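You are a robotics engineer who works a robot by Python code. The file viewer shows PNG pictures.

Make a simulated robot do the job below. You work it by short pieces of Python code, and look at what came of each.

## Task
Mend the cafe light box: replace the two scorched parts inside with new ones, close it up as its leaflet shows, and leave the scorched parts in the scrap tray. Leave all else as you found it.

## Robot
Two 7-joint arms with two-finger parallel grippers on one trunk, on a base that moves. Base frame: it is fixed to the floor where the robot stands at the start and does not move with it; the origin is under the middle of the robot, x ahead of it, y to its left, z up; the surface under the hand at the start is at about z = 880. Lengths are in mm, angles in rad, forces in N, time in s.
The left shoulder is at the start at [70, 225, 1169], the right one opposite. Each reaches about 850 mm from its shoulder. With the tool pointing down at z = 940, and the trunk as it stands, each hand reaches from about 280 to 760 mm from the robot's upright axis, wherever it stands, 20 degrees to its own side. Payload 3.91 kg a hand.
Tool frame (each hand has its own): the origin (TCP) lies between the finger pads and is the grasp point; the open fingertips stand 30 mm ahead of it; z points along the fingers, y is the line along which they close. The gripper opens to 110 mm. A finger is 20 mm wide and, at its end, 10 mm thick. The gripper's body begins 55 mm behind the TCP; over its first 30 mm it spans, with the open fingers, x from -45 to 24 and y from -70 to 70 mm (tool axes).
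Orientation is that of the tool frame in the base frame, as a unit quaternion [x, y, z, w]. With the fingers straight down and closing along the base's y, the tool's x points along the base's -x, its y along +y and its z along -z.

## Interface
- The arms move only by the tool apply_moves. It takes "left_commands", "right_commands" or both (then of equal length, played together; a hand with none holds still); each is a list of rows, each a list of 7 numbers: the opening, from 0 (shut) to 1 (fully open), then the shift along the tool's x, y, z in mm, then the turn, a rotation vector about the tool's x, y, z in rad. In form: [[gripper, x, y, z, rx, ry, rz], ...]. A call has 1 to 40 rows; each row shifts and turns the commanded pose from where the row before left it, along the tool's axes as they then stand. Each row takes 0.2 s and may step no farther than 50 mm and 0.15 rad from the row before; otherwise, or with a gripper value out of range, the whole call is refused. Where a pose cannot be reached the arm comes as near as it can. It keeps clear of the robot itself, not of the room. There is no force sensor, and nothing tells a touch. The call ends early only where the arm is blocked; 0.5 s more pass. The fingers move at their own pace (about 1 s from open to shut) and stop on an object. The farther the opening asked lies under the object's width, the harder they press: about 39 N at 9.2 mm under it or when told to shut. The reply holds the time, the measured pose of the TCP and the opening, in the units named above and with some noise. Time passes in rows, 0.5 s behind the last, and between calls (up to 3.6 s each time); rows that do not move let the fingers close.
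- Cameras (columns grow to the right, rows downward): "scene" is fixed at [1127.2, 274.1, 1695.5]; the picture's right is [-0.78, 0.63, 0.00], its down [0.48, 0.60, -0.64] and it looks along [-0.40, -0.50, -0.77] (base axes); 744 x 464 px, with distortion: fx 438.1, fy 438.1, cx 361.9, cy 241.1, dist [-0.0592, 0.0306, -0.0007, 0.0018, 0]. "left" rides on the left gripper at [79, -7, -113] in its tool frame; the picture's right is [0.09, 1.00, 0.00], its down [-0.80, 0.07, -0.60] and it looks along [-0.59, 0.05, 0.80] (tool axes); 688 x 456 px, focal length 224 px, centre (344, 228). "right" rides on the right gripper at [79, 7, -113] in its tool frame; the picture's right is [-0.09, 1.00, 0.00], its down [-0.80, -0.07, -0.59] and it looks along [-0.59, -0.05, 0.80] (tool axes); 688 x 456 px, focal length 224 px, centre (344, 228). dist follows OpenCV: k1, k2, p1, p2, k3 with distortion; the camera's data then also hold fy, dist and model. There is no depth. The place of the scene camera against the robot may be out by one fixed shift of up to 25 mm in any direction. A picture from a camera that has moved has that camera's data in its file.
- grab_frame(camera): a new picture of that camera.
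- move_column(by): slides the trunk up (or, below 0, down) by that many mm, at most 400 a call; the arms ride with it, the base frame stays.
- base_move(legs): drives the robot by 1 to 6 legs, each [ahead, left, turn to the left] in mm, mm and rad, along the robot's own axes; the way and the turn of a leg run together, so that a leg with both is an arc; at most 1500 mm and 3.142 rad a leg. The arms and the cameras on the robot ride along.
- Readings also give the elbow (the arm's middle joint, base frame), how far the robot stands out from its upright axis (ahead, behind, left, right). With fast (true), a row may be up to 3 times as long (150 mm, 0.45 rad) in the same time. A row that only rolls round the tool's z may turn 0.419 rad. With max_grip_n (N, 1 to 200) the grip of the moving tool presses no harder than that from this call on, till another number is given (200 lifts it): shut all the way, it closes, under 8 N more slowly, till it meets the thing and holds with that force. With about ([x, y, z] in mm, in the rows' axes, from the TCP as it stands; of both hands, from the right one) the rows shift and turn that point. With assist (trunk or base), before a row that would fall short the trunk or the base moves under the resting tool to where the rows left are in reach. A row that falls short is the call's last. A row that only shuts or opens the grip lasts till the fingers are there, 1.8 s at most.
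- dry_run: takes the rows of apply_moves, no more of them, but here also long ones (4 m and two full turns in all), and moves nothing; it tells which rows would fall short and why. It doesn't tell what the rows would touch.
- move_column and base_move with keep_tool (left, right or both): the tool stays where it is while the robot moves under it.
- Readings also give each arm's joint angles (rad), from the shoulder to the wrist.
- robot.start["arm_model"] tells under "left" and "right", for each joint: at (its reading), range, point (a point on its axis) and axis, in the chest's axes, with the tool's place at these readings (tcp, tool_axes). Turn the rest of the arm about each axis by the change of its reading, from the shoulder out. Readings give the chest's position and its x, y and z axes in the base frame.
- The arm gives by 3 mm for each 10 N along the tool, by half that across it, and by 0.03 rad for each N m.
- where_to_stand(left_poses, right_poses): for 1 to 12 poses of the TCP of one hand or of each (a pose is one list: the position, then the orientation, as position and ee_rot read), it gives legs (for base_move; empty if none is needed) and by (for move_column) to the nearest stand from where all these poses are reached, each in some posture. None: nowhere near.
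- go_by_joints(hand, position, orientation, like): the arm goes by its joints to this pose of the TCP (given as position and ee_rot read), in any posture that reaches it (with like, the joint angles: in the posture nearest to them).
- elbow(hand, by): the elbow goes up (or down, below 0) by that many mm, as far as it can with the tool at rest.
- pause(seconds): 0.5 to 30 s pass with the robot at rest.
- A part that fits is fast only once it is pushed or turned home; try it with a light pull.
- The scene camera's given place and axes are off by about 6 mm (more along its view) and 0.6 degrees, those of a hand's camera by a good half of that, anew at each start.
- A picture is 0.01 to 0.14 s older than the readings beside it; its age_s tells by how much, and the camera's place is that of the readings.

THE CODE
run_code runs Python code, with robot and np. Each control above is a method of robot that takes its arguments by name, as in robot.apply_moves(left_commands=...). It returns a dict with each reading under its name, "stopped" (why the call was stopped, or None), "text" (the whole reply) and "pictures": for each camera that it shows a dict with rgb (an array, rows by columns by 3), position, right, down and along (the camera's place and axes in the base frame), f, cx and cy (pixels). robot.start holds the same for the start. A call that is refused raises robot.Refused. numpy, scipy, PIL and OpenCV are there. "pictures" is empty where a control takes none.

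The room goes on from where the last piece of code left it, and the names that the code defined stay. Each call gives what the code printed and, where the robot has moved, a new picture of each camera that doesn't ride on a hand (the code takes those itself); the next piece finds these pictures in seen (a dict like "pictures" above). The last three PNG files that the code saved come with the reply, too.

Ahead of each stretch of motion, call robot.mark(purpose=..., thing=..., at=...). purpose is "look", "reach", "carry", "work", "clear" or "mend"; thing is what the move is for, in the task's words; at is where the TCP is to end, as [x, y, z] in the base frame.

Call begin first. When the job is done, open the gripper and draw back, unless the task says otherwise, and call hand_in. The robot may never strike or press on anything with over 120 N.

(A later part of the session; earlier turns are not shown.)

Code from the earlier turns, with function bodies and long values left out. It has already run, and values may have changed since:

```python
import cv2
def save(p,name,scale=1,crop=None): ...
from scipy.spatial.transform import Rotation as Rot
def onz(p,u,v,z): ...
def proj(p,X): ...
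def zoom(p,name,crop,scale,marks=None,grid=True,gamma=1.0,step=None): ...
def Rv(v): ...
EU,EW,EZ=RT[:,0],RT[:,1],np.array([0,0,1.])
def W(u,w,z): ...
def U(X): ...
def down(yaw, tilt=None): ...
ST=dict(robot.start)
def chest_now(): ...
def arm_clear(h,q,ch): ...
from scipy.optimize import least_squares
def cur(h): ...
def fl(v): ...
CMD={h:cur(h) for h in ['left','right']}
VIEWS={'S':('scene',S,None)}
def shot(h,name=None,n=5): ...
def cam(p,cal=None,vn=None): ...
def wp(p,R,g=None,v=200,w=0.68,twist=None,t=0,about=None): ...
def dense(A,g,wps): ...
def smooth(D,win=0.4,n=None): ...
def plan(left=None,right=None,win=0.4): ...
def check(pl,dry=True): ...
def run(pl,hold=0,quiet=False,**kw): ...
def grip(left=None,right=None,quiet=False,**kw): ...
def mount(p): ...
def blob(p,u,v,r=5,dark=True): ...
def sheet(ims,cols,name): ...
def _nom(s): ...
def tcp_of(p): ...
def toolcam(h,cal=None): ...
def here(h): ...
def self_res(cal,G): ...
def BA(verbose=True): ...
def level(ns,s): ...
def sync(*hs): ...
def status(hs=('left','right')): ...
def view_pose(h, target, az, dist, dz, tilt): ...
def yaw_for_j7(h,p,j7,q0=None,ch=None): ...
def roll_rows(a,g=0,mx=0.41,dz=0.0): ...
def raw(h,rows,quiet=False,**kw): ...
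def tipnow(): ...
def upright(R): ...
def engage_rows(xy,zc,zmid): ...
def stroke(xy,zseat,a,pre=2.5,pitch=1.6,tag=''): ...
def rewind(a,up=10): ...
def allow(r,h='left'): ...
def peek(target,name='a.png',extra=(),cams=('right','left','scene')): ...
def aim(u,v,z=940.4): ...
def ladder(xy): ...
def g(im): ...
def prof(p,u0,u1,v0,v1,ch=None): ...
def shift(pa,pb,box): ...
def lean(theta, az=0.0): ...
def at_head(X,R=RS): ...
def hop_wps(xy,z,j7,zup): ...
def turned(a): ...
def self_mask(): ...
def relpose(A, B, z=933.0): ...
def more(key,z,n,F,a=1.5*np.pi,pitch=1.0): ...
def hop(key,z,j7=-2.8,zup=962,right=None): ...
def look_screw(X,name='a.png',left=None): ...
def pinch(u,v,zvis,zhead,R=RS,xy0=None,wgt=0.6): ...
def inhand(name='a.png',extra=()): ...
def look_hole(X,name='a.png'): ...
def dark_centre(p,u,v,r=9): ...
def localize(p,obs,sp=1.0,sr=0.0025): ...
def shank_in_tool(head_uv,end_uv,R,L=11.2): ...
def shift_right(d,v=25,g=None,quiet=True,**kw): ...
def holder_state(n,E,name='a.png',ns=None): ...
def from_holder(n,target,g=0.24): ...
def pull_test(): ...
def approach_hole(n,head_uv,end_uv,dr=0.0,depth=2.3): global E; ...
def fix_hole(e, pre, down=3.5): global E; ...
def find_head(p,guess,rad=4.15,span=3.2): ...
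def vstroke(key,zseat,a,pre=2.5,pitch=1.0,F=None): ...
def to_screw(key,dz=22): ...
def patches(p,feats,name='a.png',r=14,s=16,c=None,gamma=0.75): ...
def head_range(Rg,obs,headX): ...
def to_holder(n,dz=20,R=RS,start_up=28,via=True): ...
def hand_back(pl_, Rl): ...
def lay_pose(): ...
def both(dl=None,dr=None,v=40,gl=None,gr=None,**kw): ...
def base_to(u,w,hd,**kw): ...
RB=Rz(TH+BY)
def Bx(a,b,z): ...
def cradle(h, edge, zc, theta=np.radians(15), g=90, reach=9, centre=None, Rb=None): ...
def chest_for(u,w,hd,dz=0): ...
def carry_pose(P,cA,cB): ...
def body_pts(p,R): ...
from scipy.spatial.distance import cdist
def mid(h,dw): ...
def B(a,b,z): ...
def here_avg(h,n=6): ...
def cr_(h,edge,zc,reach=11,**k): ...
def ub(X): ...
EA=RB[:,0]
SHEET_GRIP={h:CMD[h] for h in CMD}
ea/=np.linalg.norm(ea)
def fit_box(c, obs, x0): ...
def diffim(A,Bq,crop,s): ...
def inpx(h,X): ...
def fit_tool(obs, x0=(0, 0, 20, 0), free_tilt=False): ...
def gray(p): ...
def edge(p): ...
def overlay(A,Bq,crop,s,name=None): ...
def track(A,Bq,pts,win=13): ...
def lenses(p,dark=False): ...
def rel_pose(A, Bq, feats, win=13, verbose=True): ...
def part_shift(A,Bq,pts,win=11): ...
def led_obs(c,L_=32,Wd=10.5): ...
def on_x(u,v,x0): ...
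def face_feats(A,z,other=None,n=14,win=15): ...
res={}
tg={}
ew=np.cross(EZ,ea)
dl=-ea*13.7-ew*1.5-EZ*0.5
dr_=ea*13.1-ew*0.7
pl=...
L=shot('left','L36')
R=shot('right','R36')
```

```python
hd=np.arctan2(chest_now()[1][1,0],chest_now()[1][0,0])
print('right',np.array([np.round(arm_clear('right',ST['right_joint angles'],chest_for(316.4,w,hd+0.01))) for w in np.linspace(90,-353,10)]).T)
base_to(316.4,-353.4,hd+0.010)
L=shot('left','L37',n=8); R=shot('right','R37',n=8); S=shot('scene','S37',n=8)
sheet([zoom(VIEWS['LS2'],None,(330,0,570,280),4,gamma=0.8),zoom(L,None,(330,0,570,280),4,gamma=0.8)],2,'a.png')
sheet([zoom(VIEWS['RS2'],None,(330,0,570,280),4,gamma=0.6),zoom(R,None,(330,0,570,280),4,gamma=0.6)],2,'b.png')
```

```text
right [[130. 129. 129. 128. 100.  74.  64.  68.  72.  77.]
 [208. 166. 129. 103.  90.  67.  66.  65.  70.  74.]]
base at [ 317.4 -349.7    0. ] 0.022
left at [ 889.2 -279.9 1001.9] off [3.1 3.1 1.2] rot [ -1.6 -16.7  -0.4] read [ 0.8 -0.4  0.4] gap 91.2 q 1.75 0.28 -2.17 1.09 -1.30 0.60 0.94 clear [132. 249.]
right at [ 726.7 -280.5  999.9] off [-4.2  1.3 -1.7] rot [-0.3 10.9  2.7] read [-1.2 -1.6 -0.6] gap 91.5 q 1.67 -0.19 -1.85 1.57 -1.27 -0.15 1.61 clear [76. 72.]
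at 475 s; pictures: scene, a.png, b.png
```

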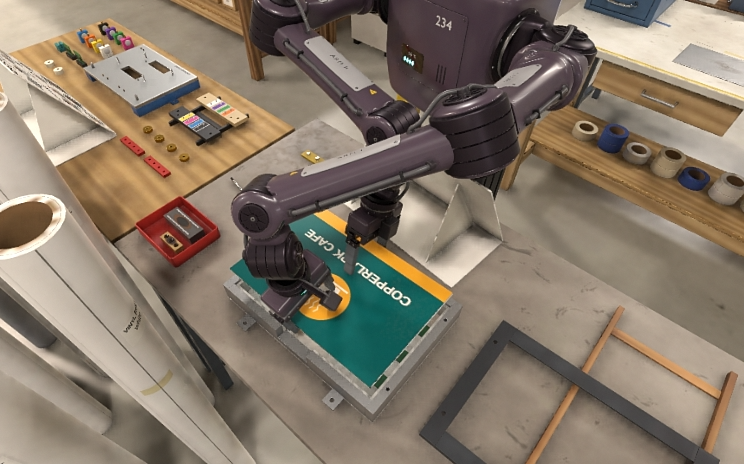

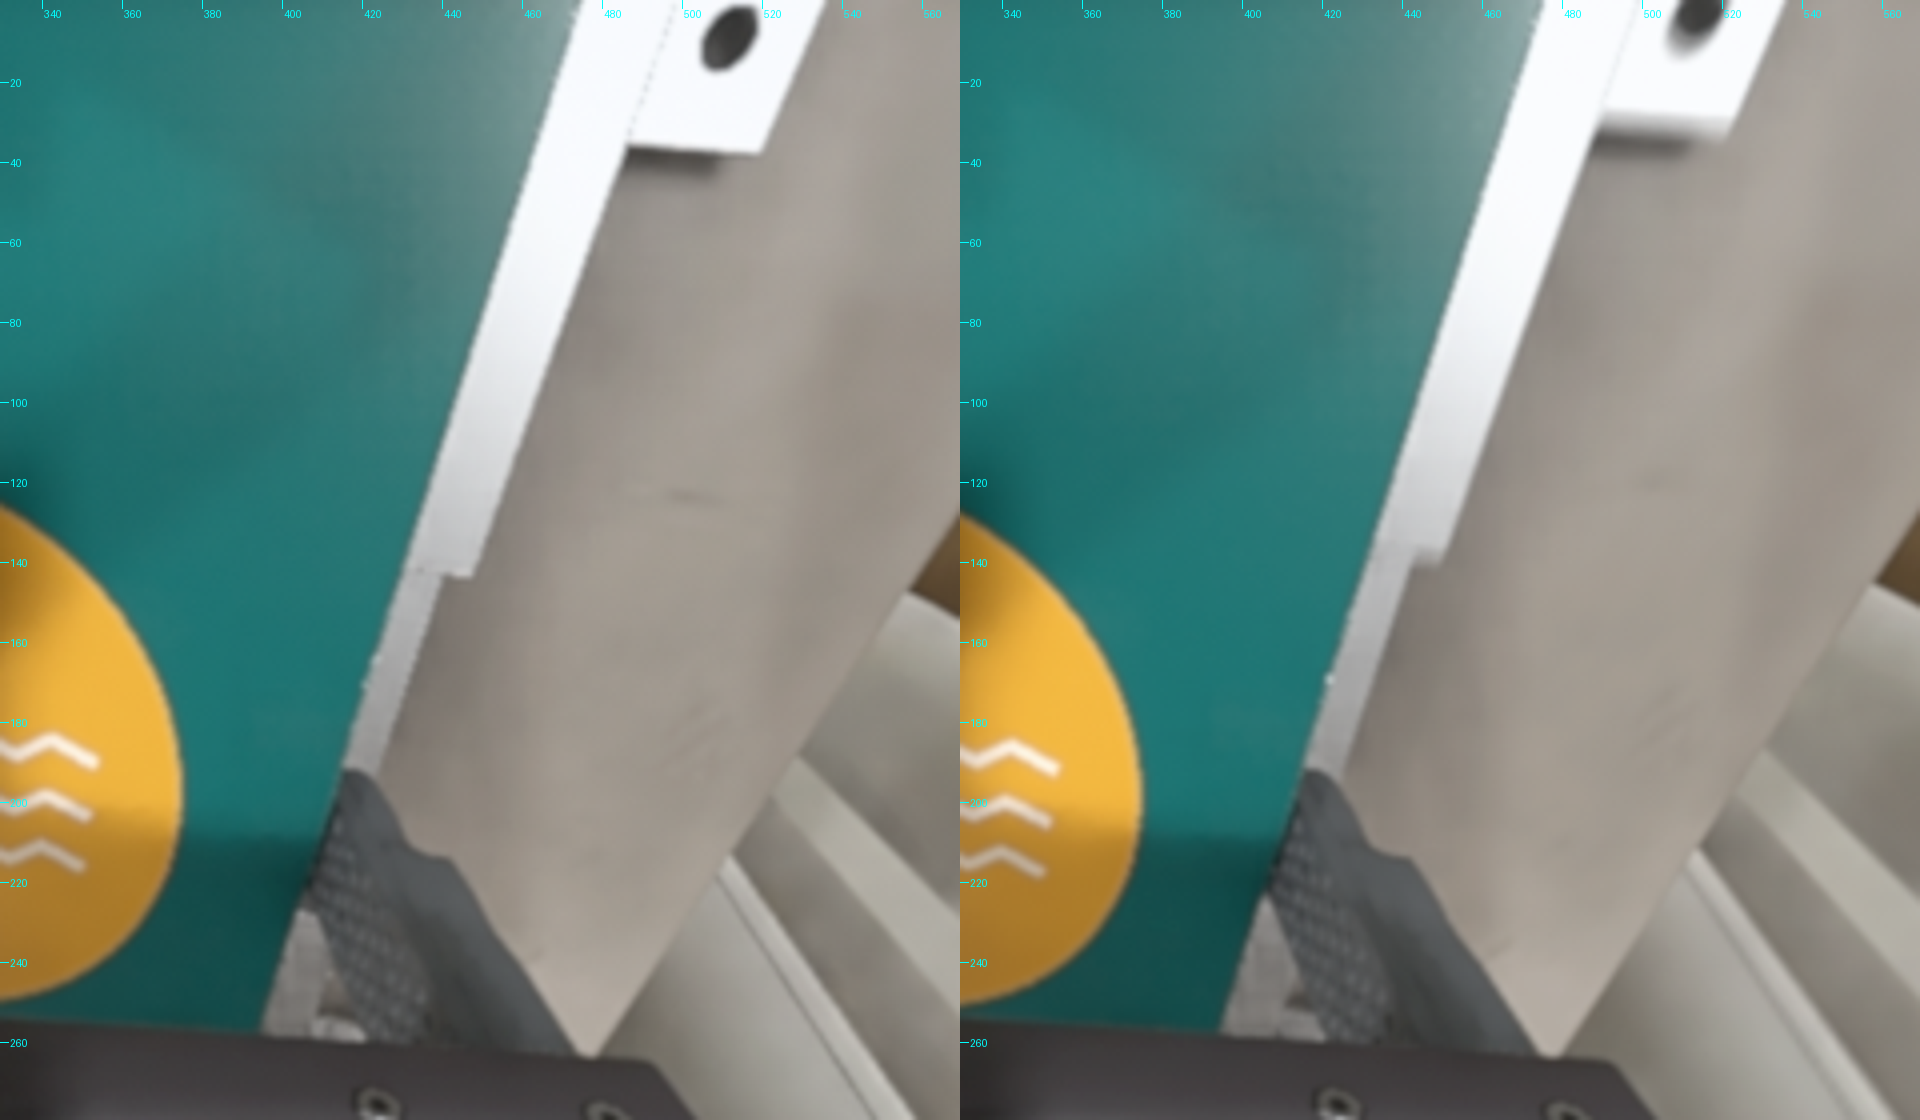

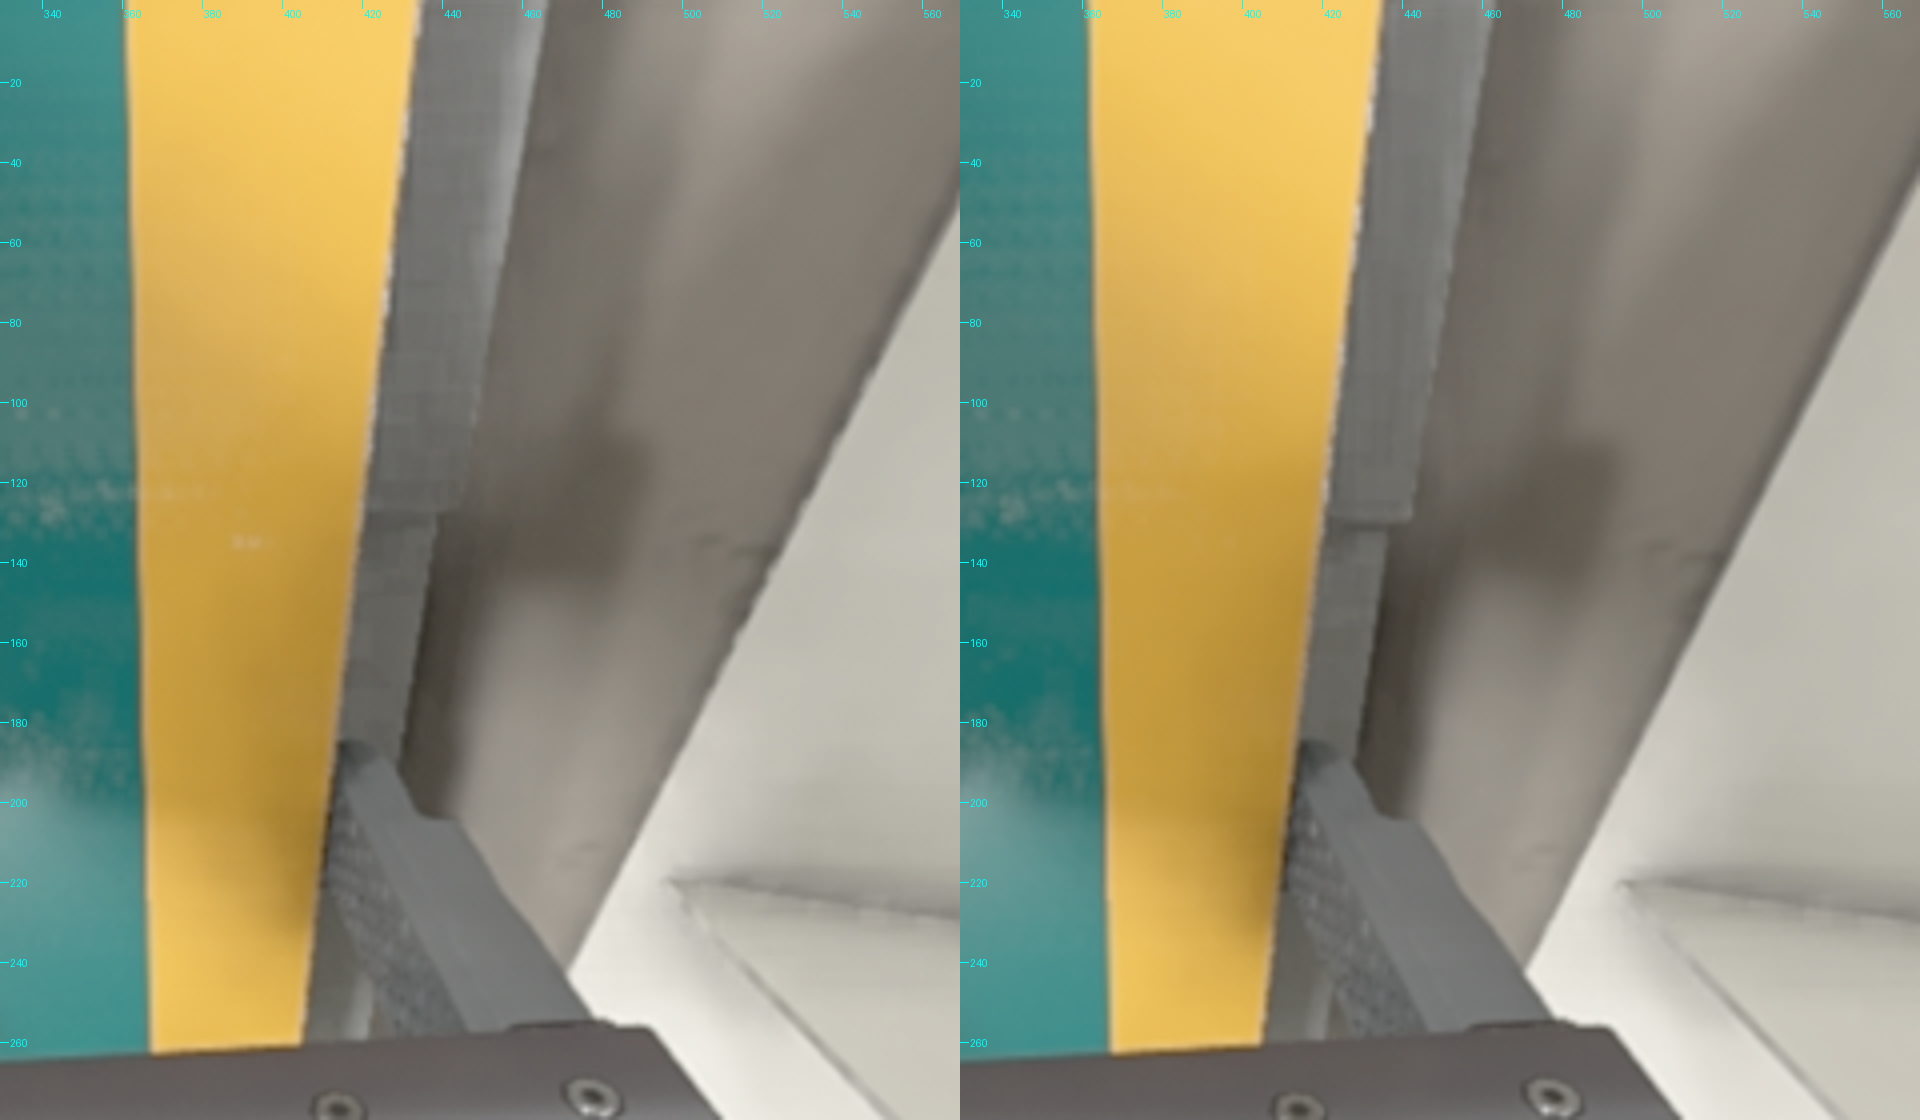

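```python
L=shot('left','L37',n=8); R=shot('right','R37',n=8); S=shot('scene','S37',n=10)
def match(A,Bq,cA,cB,feats,move=None,win=15,rng0=6):
    # feats (u,v,z) in A; move: guess of how the points have moved (function X->X). Returns X in A, pixel in B, score
    ga=cv2.cvtColor(A['rgb'],cv2.COLOR_RGB2GRAY).astype(np.float32); gb=cv2.cvtColor(Bq['rgb'],cv2.COLOR_RGB2GRAY).astype(np.float32)
    move=move or (lambda X:X); Xs=[];uv=[];sc=[]
    for u,v,z in feats:
        r=win//2; T=cv2.getRectSubPix(ga,(win,win),(float(u),float(v))); a=T-T.mean()
        src=[[u-r,v-r],[u+r,v-r],[u-r,v+r],[u,v]]; dst=proj(cB,[move(onz(cA,p,q,z)) for p,q in src])
        M=cv2.getAffineTransform(np.float32([[0,0],[2*r,0],[0,2*r]]),np.float32(dst[:3])); M[:,2]+=dst[3]-M@np.array([r,r,1.])
        def cost(d):
            Md=M.copy(); Md[:,2]+=d; Pp=cv2.warpAffine(gb,Md,(win,win),flags=cv2.INTER_CUBIC|cv2.WARP_INVERSE_MAP,borderMode=cv2.BORDER_REPLICATE)
            b=Pp-Pp.mean(); return -(a*b).sum()/np.sqrt((a*a).sum()*(b*b).sum()+1e-6)
        best=np.zeros(2)
        for st,n in ((1,rng0),(0.25,3),(0.0625,3)):
            cand=[best+st*np.array([i,j]) for i in range(-n,n+1) for j in range(-n,n+1)]; cs_=[cost(c) for c in cand]; best=cand[int(np.argmin(cs_))]
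        Xs.append(onz(cA,u,v,z)); uv.append(dst[3]+best); sc.append(-min(cs_))
    return np.array(Xs),np.array(uv),np.array(sc)
zoom(VIEWS['SS0'],'a.png',(210,200,480,430),6,gamma=0.9)
save(VIEWS['LS0'],'b.png',2); save(VIEWS['RS0'],'c.png',2)
```

```text
at 475 s; pictures: a.png, b.png, c.png
```

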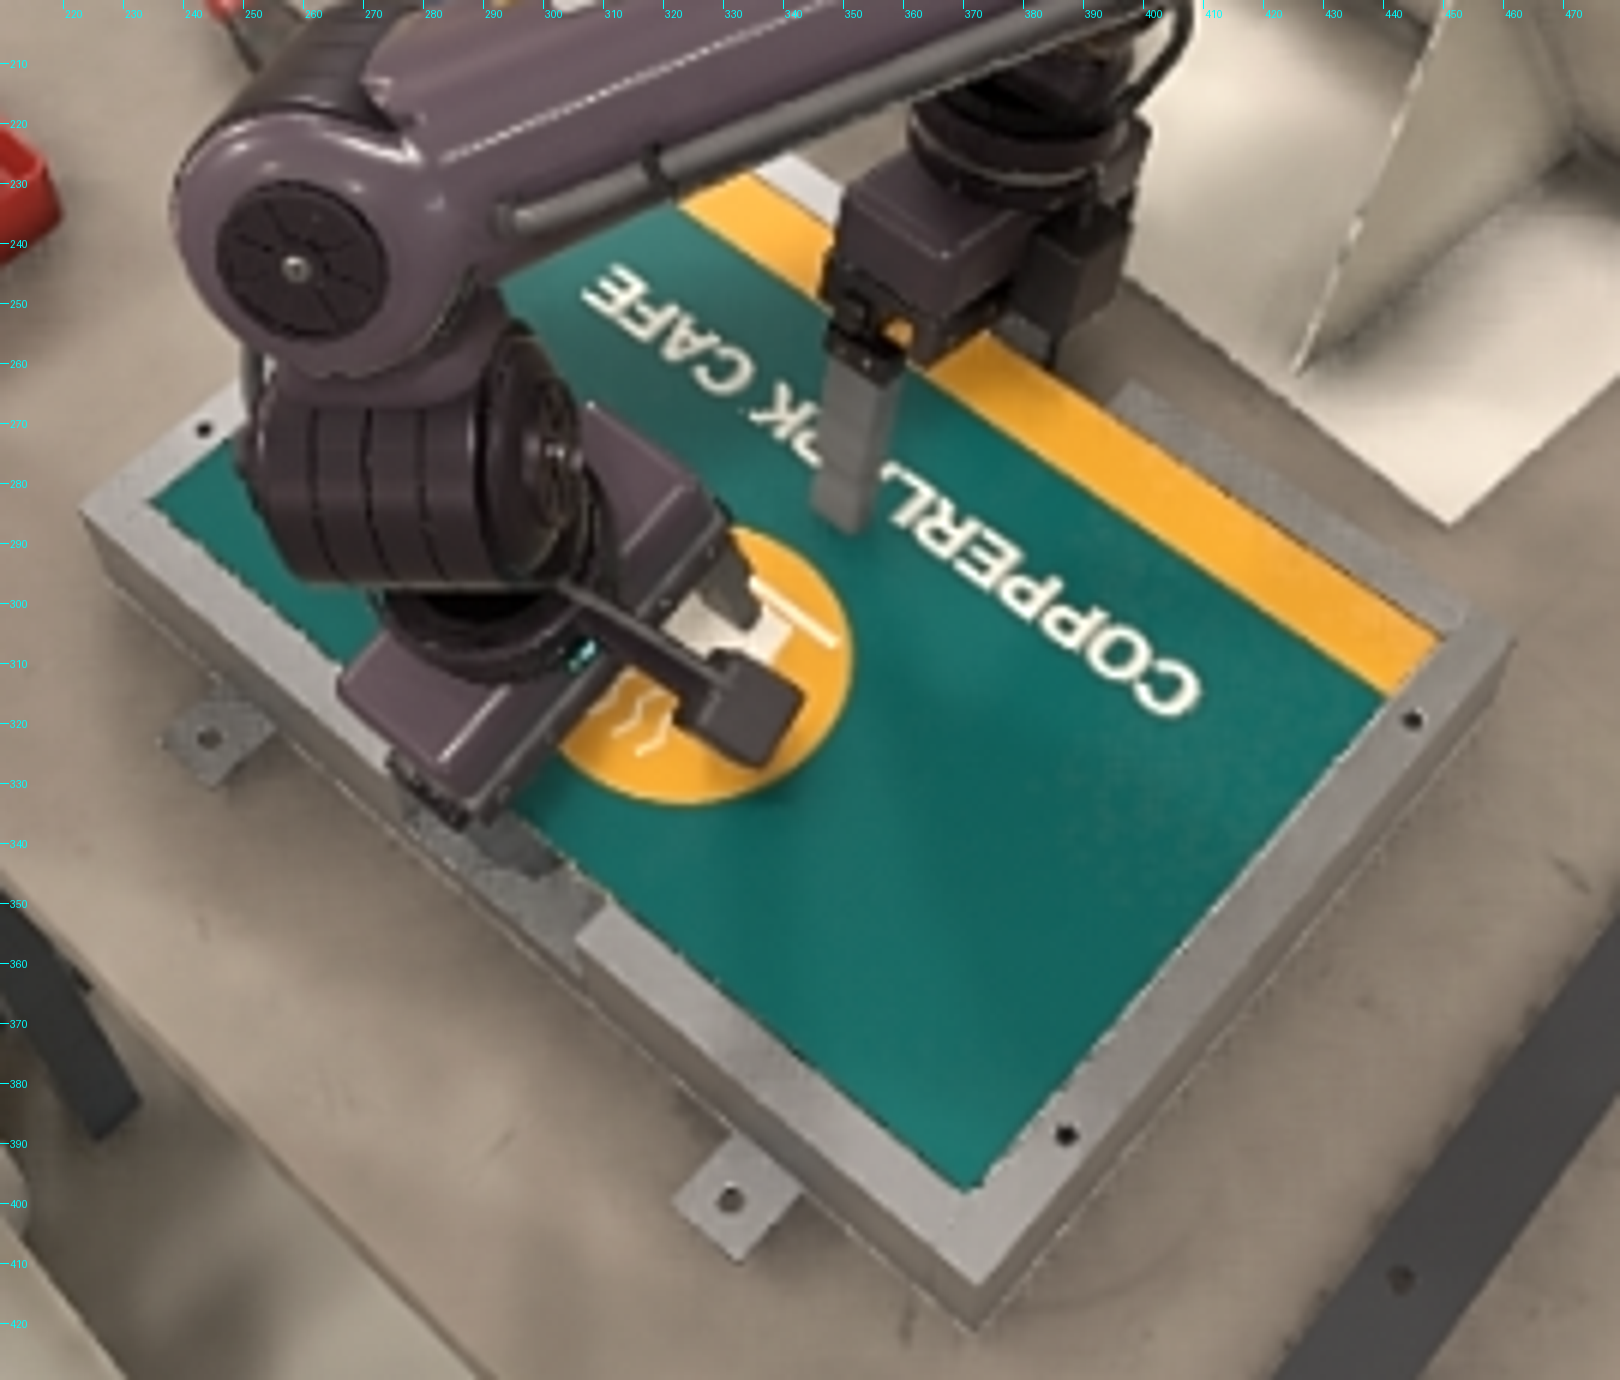

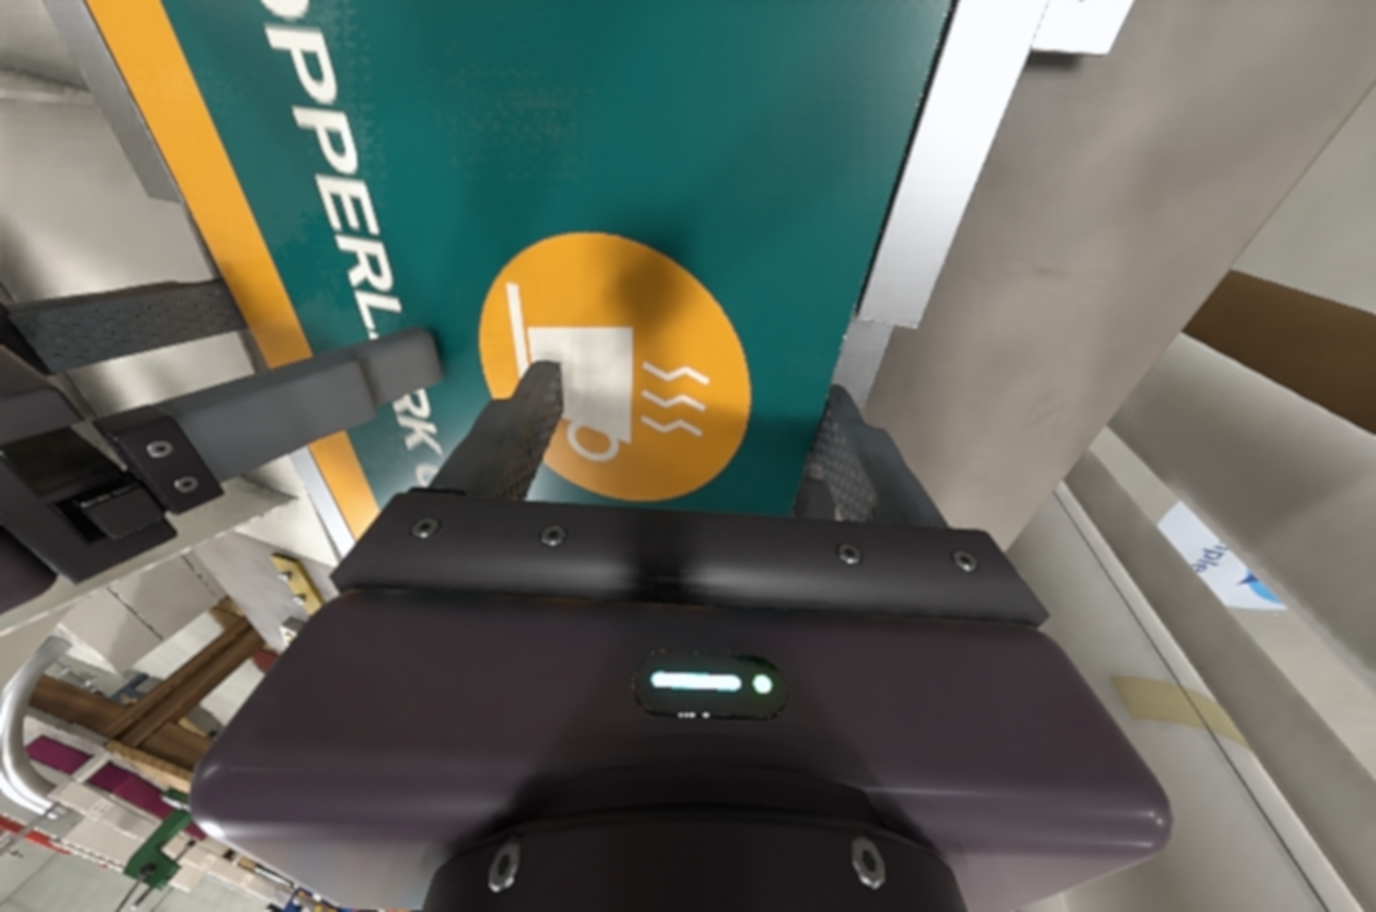

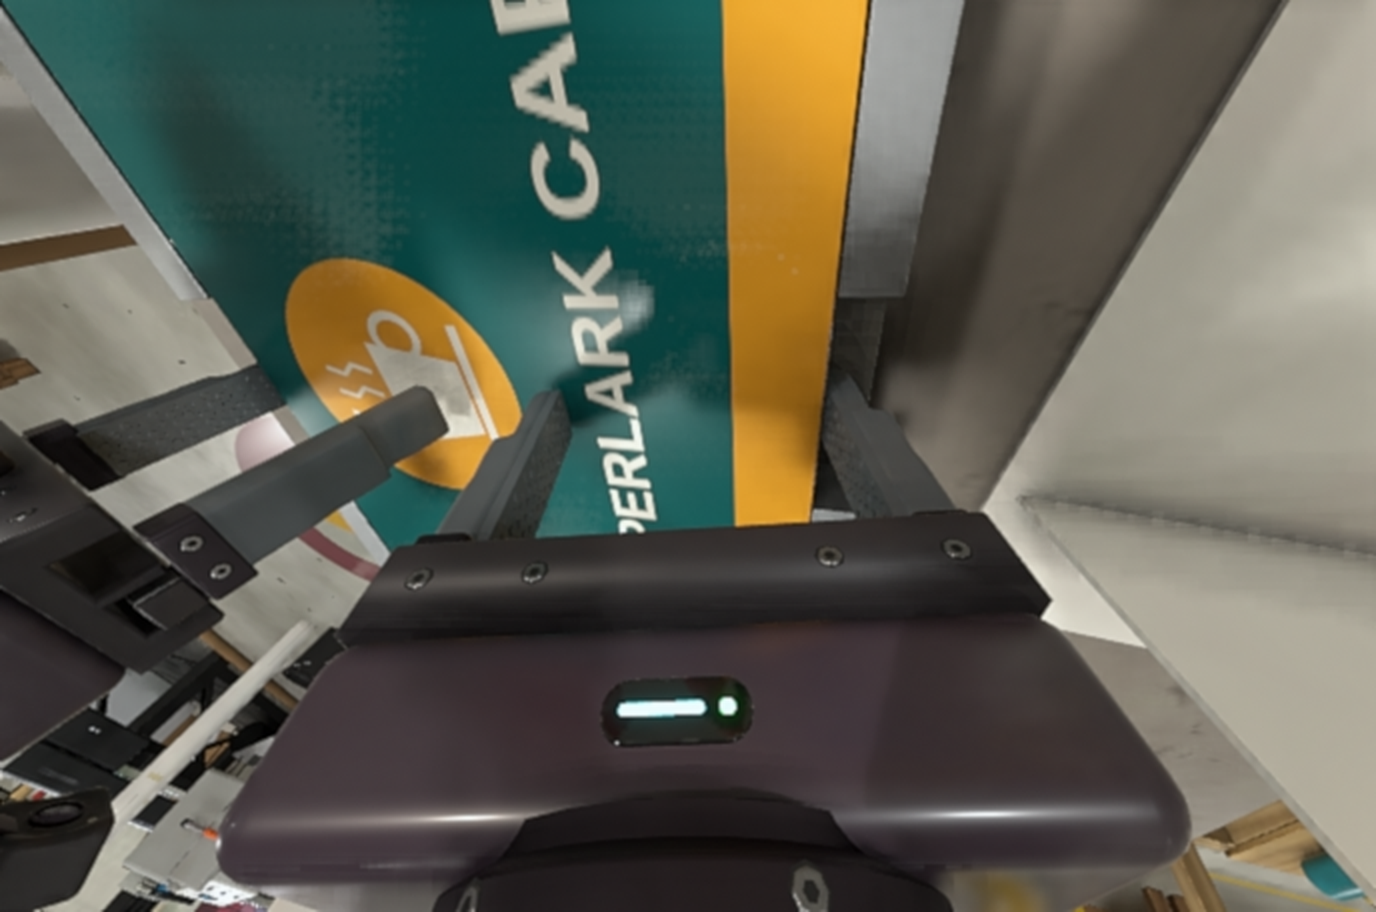

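```python
FS=[(u,v,931.5) for u,v in [(310,248),(316,252),(323,257),(330,261),(338,267),(364,286),(369,290),(375,294),(381,299),(388,303),(396,309),(404,314),(407,316),(316,322),(347,305)]]
FIX={'left':[(457.5,163.5,932),(553.5,27.5,884),(74,99,932)],'right':[(452.5,147.5,932),(90,149,932),(511.5,248.5,883)]}
REF={'left':'LS0','right':'RS0'}; FF={h:face_feats(VIEWS[REF[h]],931.5,None,n=16) for h in REF}
C0=B(0,0,928.5)
def face_pose(S,L,R,guess,verbose=False):
    mv=lambda x:(lambda X:(np.array(X)-C0)@Rv(RB@x[3:6]*1e-3).T+C0+RB@x[:3])
    g=np.r_[guess,0,0,0.]; cS=cam(VIEWS['SS0'])
    Xs,us,sc=match(VIEWS['SS0'],S,cS,cS,FS,mv(g),win=11,rng0=4); ok=sc>0.9; Xs,us=Xs[ok],us[ok]
    ob={}
    for h,Pq in (('left',L),('right',R)):
        A=VIEWS[REF[h]]; cA=cam(A); cB=cam(Pq); dp=tcp_of(Pq)[0]-tcp_of(A)[0]
        Xf,uf,s1=match(A,Pq,cA,cB,FF[h],lambda X:X+dp,win=15); Xr,ur,s2=match(A,Pq,cA,cB,FIX[h],win=11,rng0=4)
        ob[h]=(Xf[s1>0.9],uf[s1>0.9],Xr[s2>0.85],ur[s2>0.85],tcp_of(Pq),toolcam(h))
        if verbose: print(h,(s1>0.9).sum(),s2.round(2),ur.round(1).tolist())
    def f(x,use=('left','right'),ws=1):
        r=[ws*((proj(cS,mv(x)(Xs))-us)/0.12).ravel()]
        for i,h in enumerate(('left','right')):
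            Xf,uf,Xr,ur,(p,Rr),tc=ob[h]; y=x[6+6*i:12+6*i]; p=p+y[:3]; Rr=Rv(y[3:]*1e-3)@Rr; k=float(h in use)
            r+=[k*((proj(tc,(mv(x)(Xf)-p)@Rr)-uf)/0.2).ravel(),y[:3]/1.5,y[3:]/2.0]
            if len(Xr): r.append(k*((proj(tc,(Xr-p)@Rr)-ur)/0.35).ravel())
        r.append(x[3:5]/10); return np.concatenate(r)
    x0=np.r_[g,np.zeros(12)]
    s=least_squares(f,x0,loss='soft_l1'); s2=least_squares(lambda x:f(x,ws=0),x0,loss='soft_l1'); s3=least_squares(lambda x:f(x,use=()),x0,loss='soft_l1')
    print('face offset a,b,z',s.x[:3].round(2),'rot mrad',s.x[3:6].round(1),'| hands only',s2.x[:6].round(1),'| scene only',s3.x[:6].round(1),'n',len(Xs),'rms',np.sqrt((s.fun**2).mean()).round(2))
    return s.x[:6]
print('check on the earlier lift'); face_pose(VIEWS['SS1'],VIEWS['LS1'],VIEWS['RS1'],[0,0,21],True); face_pose(VIEWS['SS2'],VIEWS['LS2'],VIEWS['RS2'],[0,0,45],True)
print('now'); fx=face_pose(S,L,R,[-1,-5,46],True)
```

```text
check on the earlier lift
left 16 [1.  1.  0.2] [[452.6, 153.4], [535.4, 34.5], [112.8, 96.5]]
right 16 [1.  0.1 0.9] [[448.4, 136.3], [111.3, 138.2], [502.5, 234.1]]
face offset a,b,z [-0.4  0.4 21.3] rot mrad [ 1.  -5.9  2. ] | hands only [-0.4  0.5 21.9 -1.  -3.7  3.5] | scene only [-0.3  0.5 21.5  2.8 -5.3  1.1] n 15 rms 0.51
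left 16 [1.  1.  0.7] [[446.9, 143.8], [519.7, 38.5], [137.8, 88.3]]
right 16 [0.8 0.4 0.9] [[444.3, 126.8], [141.3, 135.2], [500.0, 220.0]]
face offset a,b,z [ 0.1  0.6 45.5] rot mrad [ 1.9 -6.4  0.8] | hands only [ 0.6  0.6 44.8  1.7 -5.2 -0.7] | scene only [-0.   0.4 45.2  1.2 -6.7  1.5] n 15 rms 0.52
now
left 16 [1.  1.  0.8] [[449.7, 138.0], [522.6, 31.2], [139.5, 87.3]]
right 16 [0.9 0.1 0.9] [[442.9, 129.7], [141.6, 134.5], [497.0, 220.6]]
face offset a,b,z [-0.8 -3.3 46.9] rot mrad [ 2.2 -1.4 -6.8] | hands only [-0.4 -3.4 46.5  2.1 -0.  -6.7] | scene only [-1.1 -3.5 46.4  1.5 -1.3 -6.5] n 15 rms 0.33
at 475 s; pictures: none, as the robot has not moved
```

```python
def rigid(fx,ztarget,gain=1.0,tilt=0.0):
    c=C0+RB@fx[:3]; D=Rv(-RB@np.array([tilt*fx[3],tilt*fx[4],gain*fx[5]])*1e-3); t=RB@np.array([-gain*fx[0],-gain*fx[1],ztarget-fx[2]])
    return {h:(c+t+D@(CMD[h][0]-c),D@CMD[h][1]) for h in CMD}
T1=rigid(fx,22,tilt=0.7); T2=rigid(fx,10.5,tilt=0.7)
run(plan(**{h:[wp(*T1[h],v=40),wp(*T2[h],v=25)] for h in CMD}))
```

```text
left at [ 891.4 -272.6  964.3] off [4.5 6.6 0.1] rot [ -2.2 -14.7   2.1] read [ 1.2 -0.8  2.2] gap 91.1 q 1.67 0.26 -2.18 1.03 -1.25 0.57 0.93 clear [122. 240.]
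right at [ 726.2 -273.5  963.7] off [-5.5  5.5 -1.6] rot [-3.3 10.9  0.2] read [ 1.  -1.4 -0.3] gap 91.2 q 1.60 -0.22 -1.92 1.52 -1.22 -0.20 1.57 clear [71. 80.]
at 477 s; pictures: scene
```

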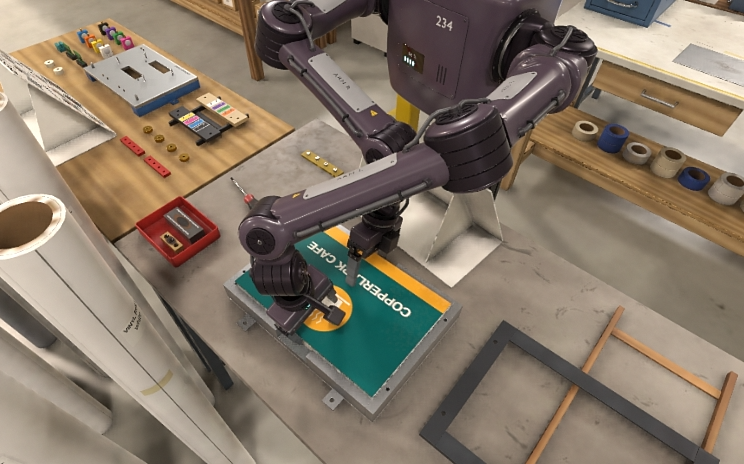

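```python
L=shot('left','L38',n=8); R=shot('right','R38',n=8); S=shot('scene','S38',n=10)
fx=face_pose(S,L,R,[0,0,10.5],True)
sheet([zoom(S,None,(335,360,410,425),12,gamma=0.8),zoom(S,None,(400,280,475,345),12,gamma=0.8),zoom(L,None,(380,60,530,190),6,gamma=0.8),zoom(R,None,(350,60,500,190),6,gamma=0.7)],2,'a.png')
```

```text
left 16 [1.  1.  0.7] [[454.9, 161.6], [544.3, 34.9], [84.9, 106.0]]
right 16 [1.  0.3 1. ] [[450.8, 139.3], [95.2, 143.2], [508.3, 239.9]]
face offset a,b,z [-0.3  1.1 10.3] rot mrad [ 1.4 -0.3 -0.3] | hands only [-0.4  1.1 10.2  1.3 -0.8 -0.6] | scene only [-0.5  0.9 10.   0.5 -0.2  0.2] n 15 rms 0.25
at 477 s; pictures: a.png
```

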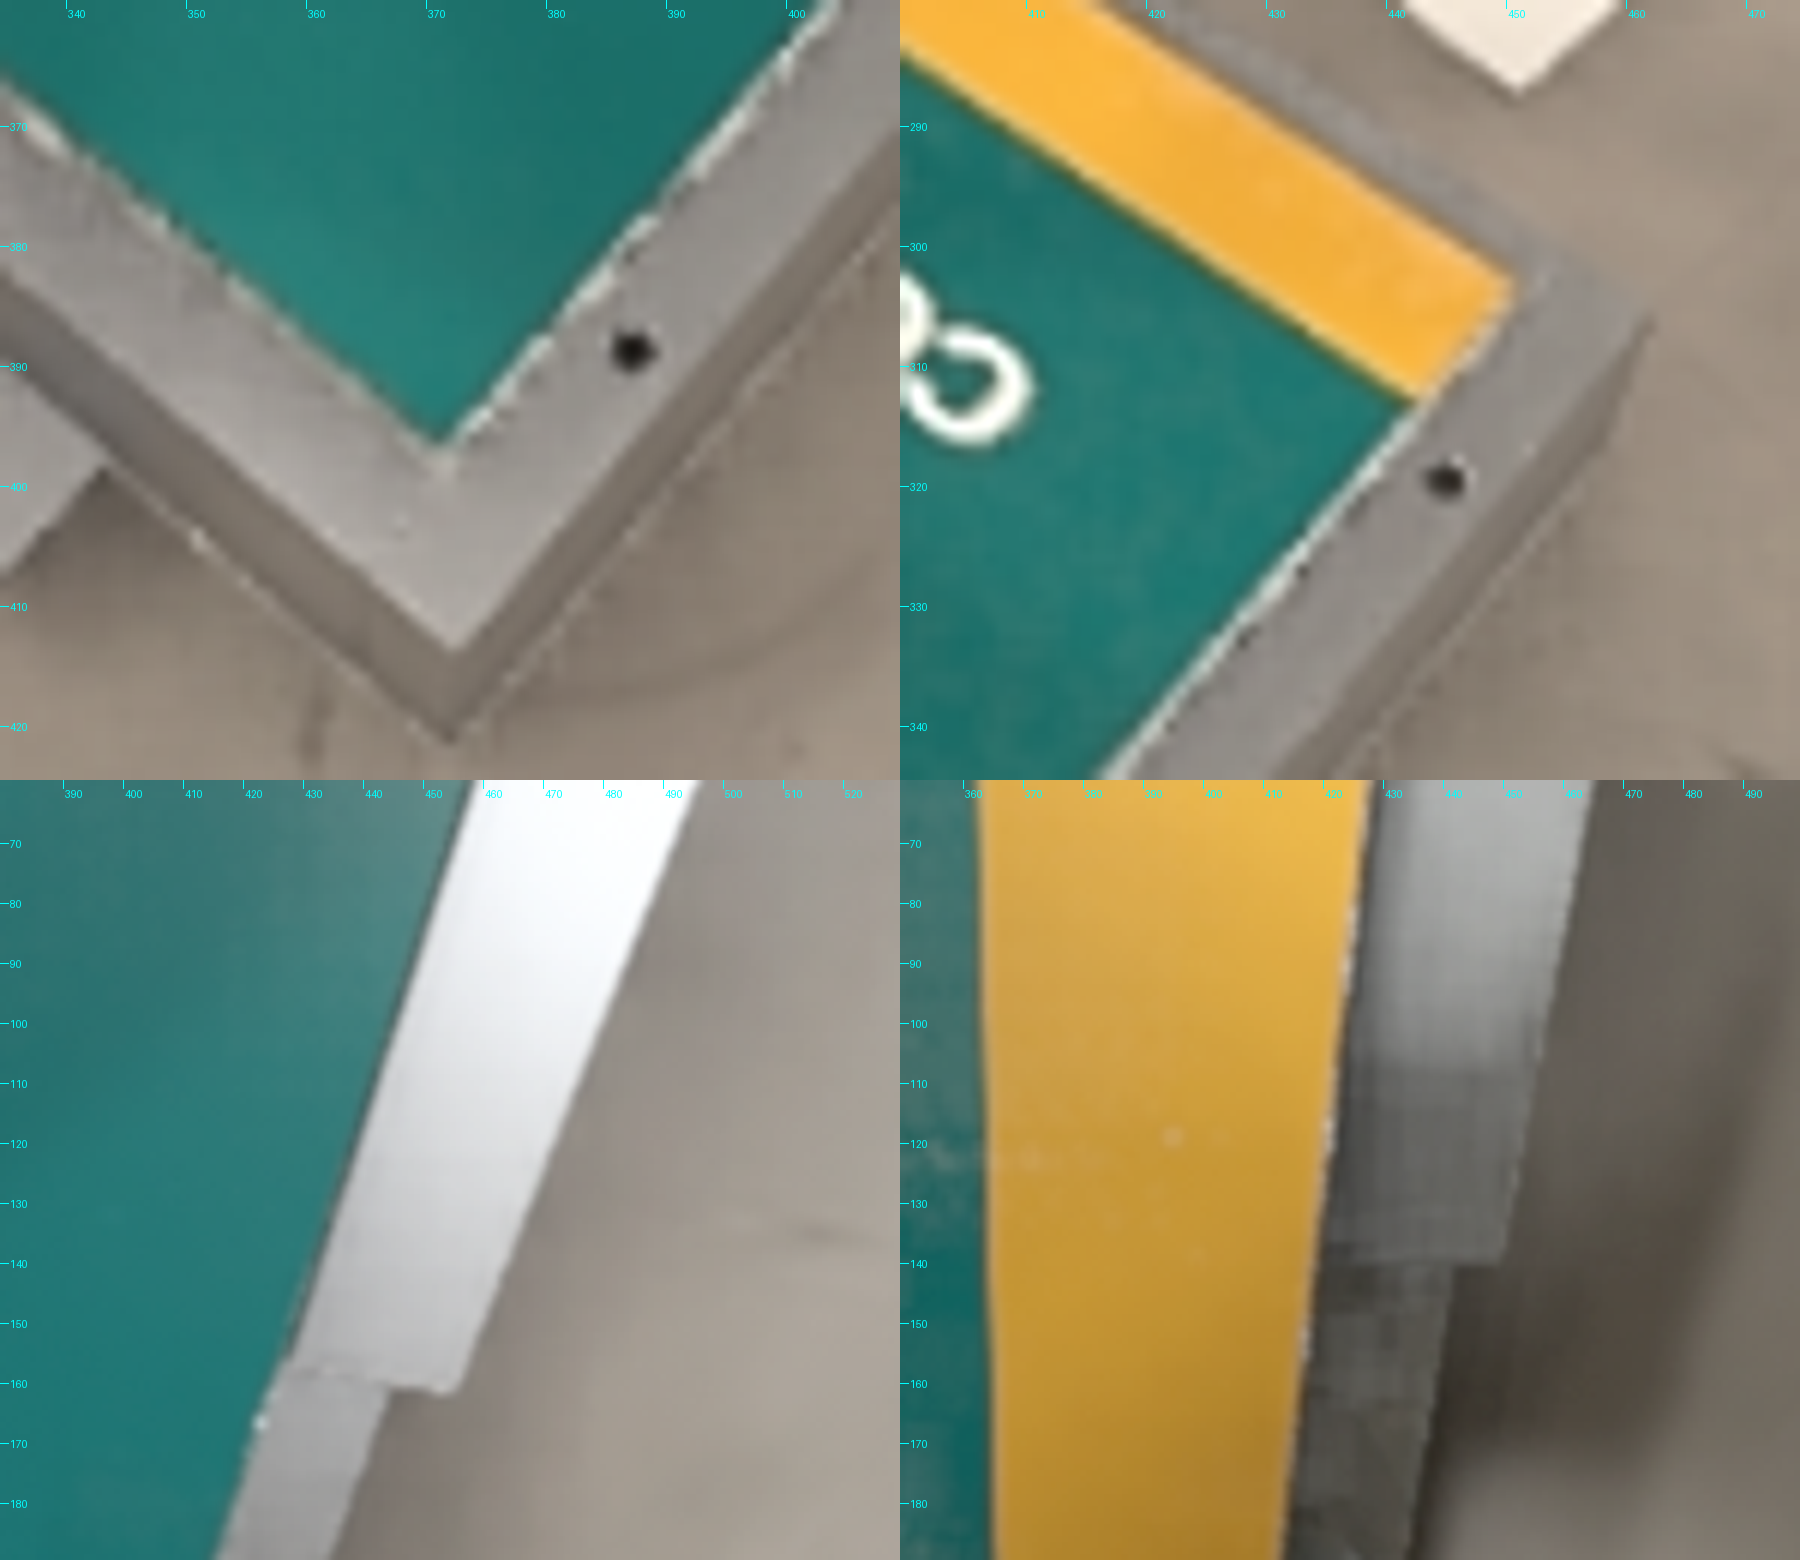

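```python
T1=rigid(fx,9.0); T2=rigid(fx,3.5)
run(plan(**{h:[wp(*T1[h],v=4),wp(*T2[h],v=8)] for h in CMD}),hold=1)
L=shot('left','L39',n=8); R=shot('right','R39',n=8); S=shot('scene','S39',n=10)
fx=face_pose(S,L,R,[0,0,3.5],True)
```

```text
left at [ 891.3 -273.2  959.6] off [4.1 7.  2.2] rot [ -5.9 -15.2   3.8] read [ 0.6  0.1 -0.3] gap 91.1 q 1.65 0.26 -2.19 1.02 -1.24 0.57 0.93 clear [120. 239.]
right at [ 729.1 -275.8  957.5] off [-2.9  4.3 -1. ] rot [-4.6 14.2  3.1] read [-1.2 -1.5 -1.5] gap 91.3 q 1.59 -0.22 -1.93 1.51 -1.21 -0.21 1.56 clear [72. 80.]
left 16 [1. 1. 1.] [[455.6, 164.1], [548.9, 32.1], [79.0, 99.4]]
right 16 [0.9 0.8 0.9] [[453.5, 146.2], [93.1, 147.4], [511.0, 245.7]]
face offset a,b,z [ 0.4 -0.1  3.6] rot mrad [-0.3 -0.7  3.6] | hands only [ 0.5 -0.2  3.7  0.2 -1.8  2.6] | scene only [ 0.2 -0.2  3.3 -1.6 -0.5  4.4] n 15 rms 0.4
at 479 s; pictures: scene
```

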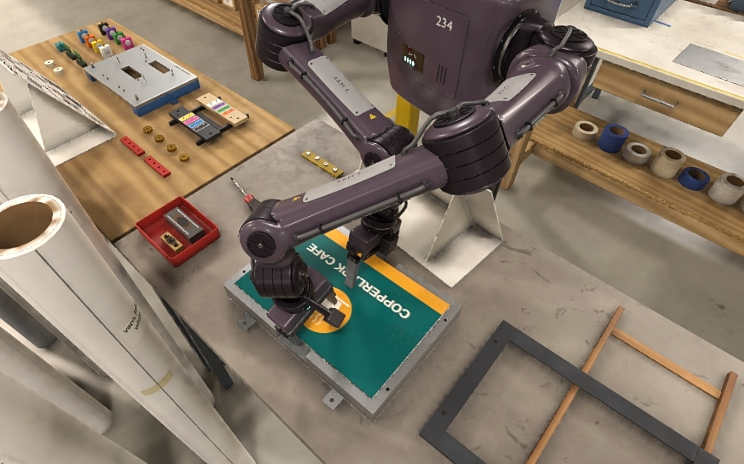

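```python
T1=rigid(fx,3.2,gain=0.7); T2=rigid(fx,-1.0,gain=0.7)
run(plan(**{h:[wp(*T1[h],v=3),wp(*T2[h],v=8)] for h in CMD}),hold=1)
L=shot('left','L40',n=8); R=shot('right','R40',n=8); S=shot('scene','S40',n=10)
fx=face_pose(S,L,R,[0,0,0],True)
```

```text
left at [ 891.1 -274.1  954.8] off [4.1 6.2 2. ] rot [ -2.1 -13.9   4.7] read [ 1.5  0.4 -0.1] gap 90.9 q 1.64 0.25 -2.19 1.01 -1.24 0.57 0.93 clear [119. 237.]
right at [ 728.2 -276.7  953.7] off [-3.6  3.2 -0.2] rot [-4.8 11.9  5.4] read [-0.6  0.7 -1.1] gap 90.7 q 1.58 -0.22 -1.94 1.50 -1.20 -0.21 1.55 clear [72. 79.]
left 16 [1. 1. 1.] [[456.2, 166.1], [551.7, 31.6], [72.5, 99.6]]
right 16 [1. 1. 1.] [[453.8, 148.0], [87.8, 147.8], [511.1, 248.8]]
face offset a,b,z [0.5 0.3 0. ] rot mrad [-0.3  0.2  4. ] | hands only [ 0.4  0.4 -0.2 -0.4  2.5  4.4] | scene only [ 0.5  0.4  0.2 -0.2 -0.8  3.9] n 15 rms 0.38
at 480 s; pictures: scene
```

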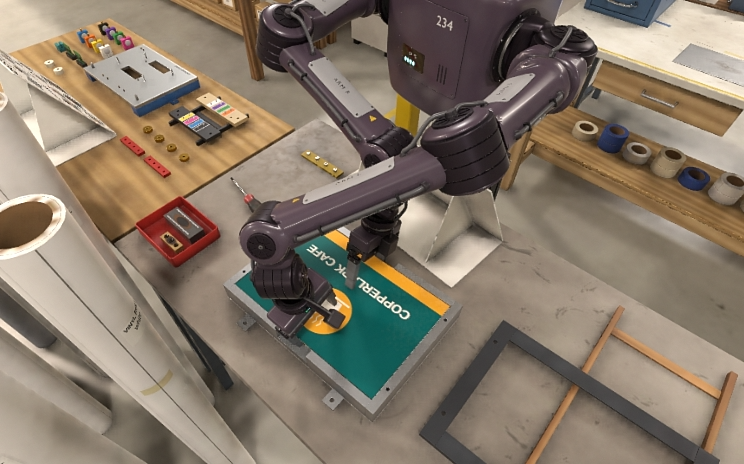

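```python
robot.mark(purpose='clear',thing='face and diffuser',at=fl(CMD['right'][0]-EA*13+EZ*50))
pl=plan(left=[wp(CMD['left'][0]+EA*6,CMD['left'][1],v=12),wp(CMD['left'][0]+EA*13,CMD['left'][1],v=25)],right=[wp(CMD['right'][0]-EA*6,CMD['right'][1],v=12),wp(CMD['right'][0]-EA*13,CMD['right'][1],v=25)])
run(pl)
L=shot('left','L41',n=6); R=shot('right','R41',n=6)
sheet([zoom(L,None,(330,0,570,280),4,gamma=0.8),zoom(R,None,(330,0,570,280),4,gamma=0.6)],2,'a.png')
for k in ('FRAME_REST','FRAME_GRIP'):
    v=globals()[k]; print(k,{h:(U(v[h][0]),Rot.from_matrix(v[h][1]@down(np.pi if h=='left' else 0).T).as_rotvec().round(4).tolist()) for h in v})
for k in ('LF0','RF0','LFR','RFR','L21','R21'): print(k,U(tcp_of(VIEWS[k])[0]))
sheet([zoom(VIEWS['LF0'],None,(0,0,688,280),1.4),zoom(VIEWS['RF0'],None,(0,0,688,280),1.4),zoom(VIEWS['LFR'],None,(0,0,688,280),1.4),zoom(VIEWS['RFR'],None,(0,0,688,280),1.4)],2,'b.png')
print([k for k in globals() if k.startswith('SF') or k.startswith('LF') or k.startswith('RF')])
```

```text
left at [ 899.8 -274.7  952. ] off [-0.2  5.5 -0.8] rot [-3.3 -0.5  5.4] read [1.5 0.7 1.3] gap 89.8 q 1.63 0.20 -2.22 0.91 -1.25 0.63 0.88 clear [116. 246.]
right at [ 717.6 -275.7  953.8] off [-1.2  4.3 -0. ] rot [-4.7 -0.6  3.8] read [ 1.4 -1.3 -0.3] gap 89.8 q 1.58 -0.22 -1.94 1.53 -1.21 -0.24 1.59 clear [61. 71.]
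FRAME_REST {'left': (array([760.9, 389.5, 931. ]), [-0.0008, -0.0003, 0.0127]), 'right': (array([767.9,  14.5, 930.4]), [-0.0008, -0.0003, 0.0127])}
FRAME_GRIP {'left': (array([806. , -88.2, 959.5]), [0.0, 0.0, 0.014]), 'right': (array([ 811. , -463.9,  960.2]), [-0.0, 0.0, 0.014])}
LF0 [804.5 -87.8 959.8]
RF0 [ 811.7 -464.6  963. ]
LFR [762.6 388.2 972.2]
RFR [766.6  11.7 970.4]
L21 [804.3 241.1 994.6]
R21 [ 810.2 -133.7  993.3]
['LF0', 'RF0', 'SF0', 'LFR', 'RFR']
at 482 s; pictures: scene, a.png, b.png
```

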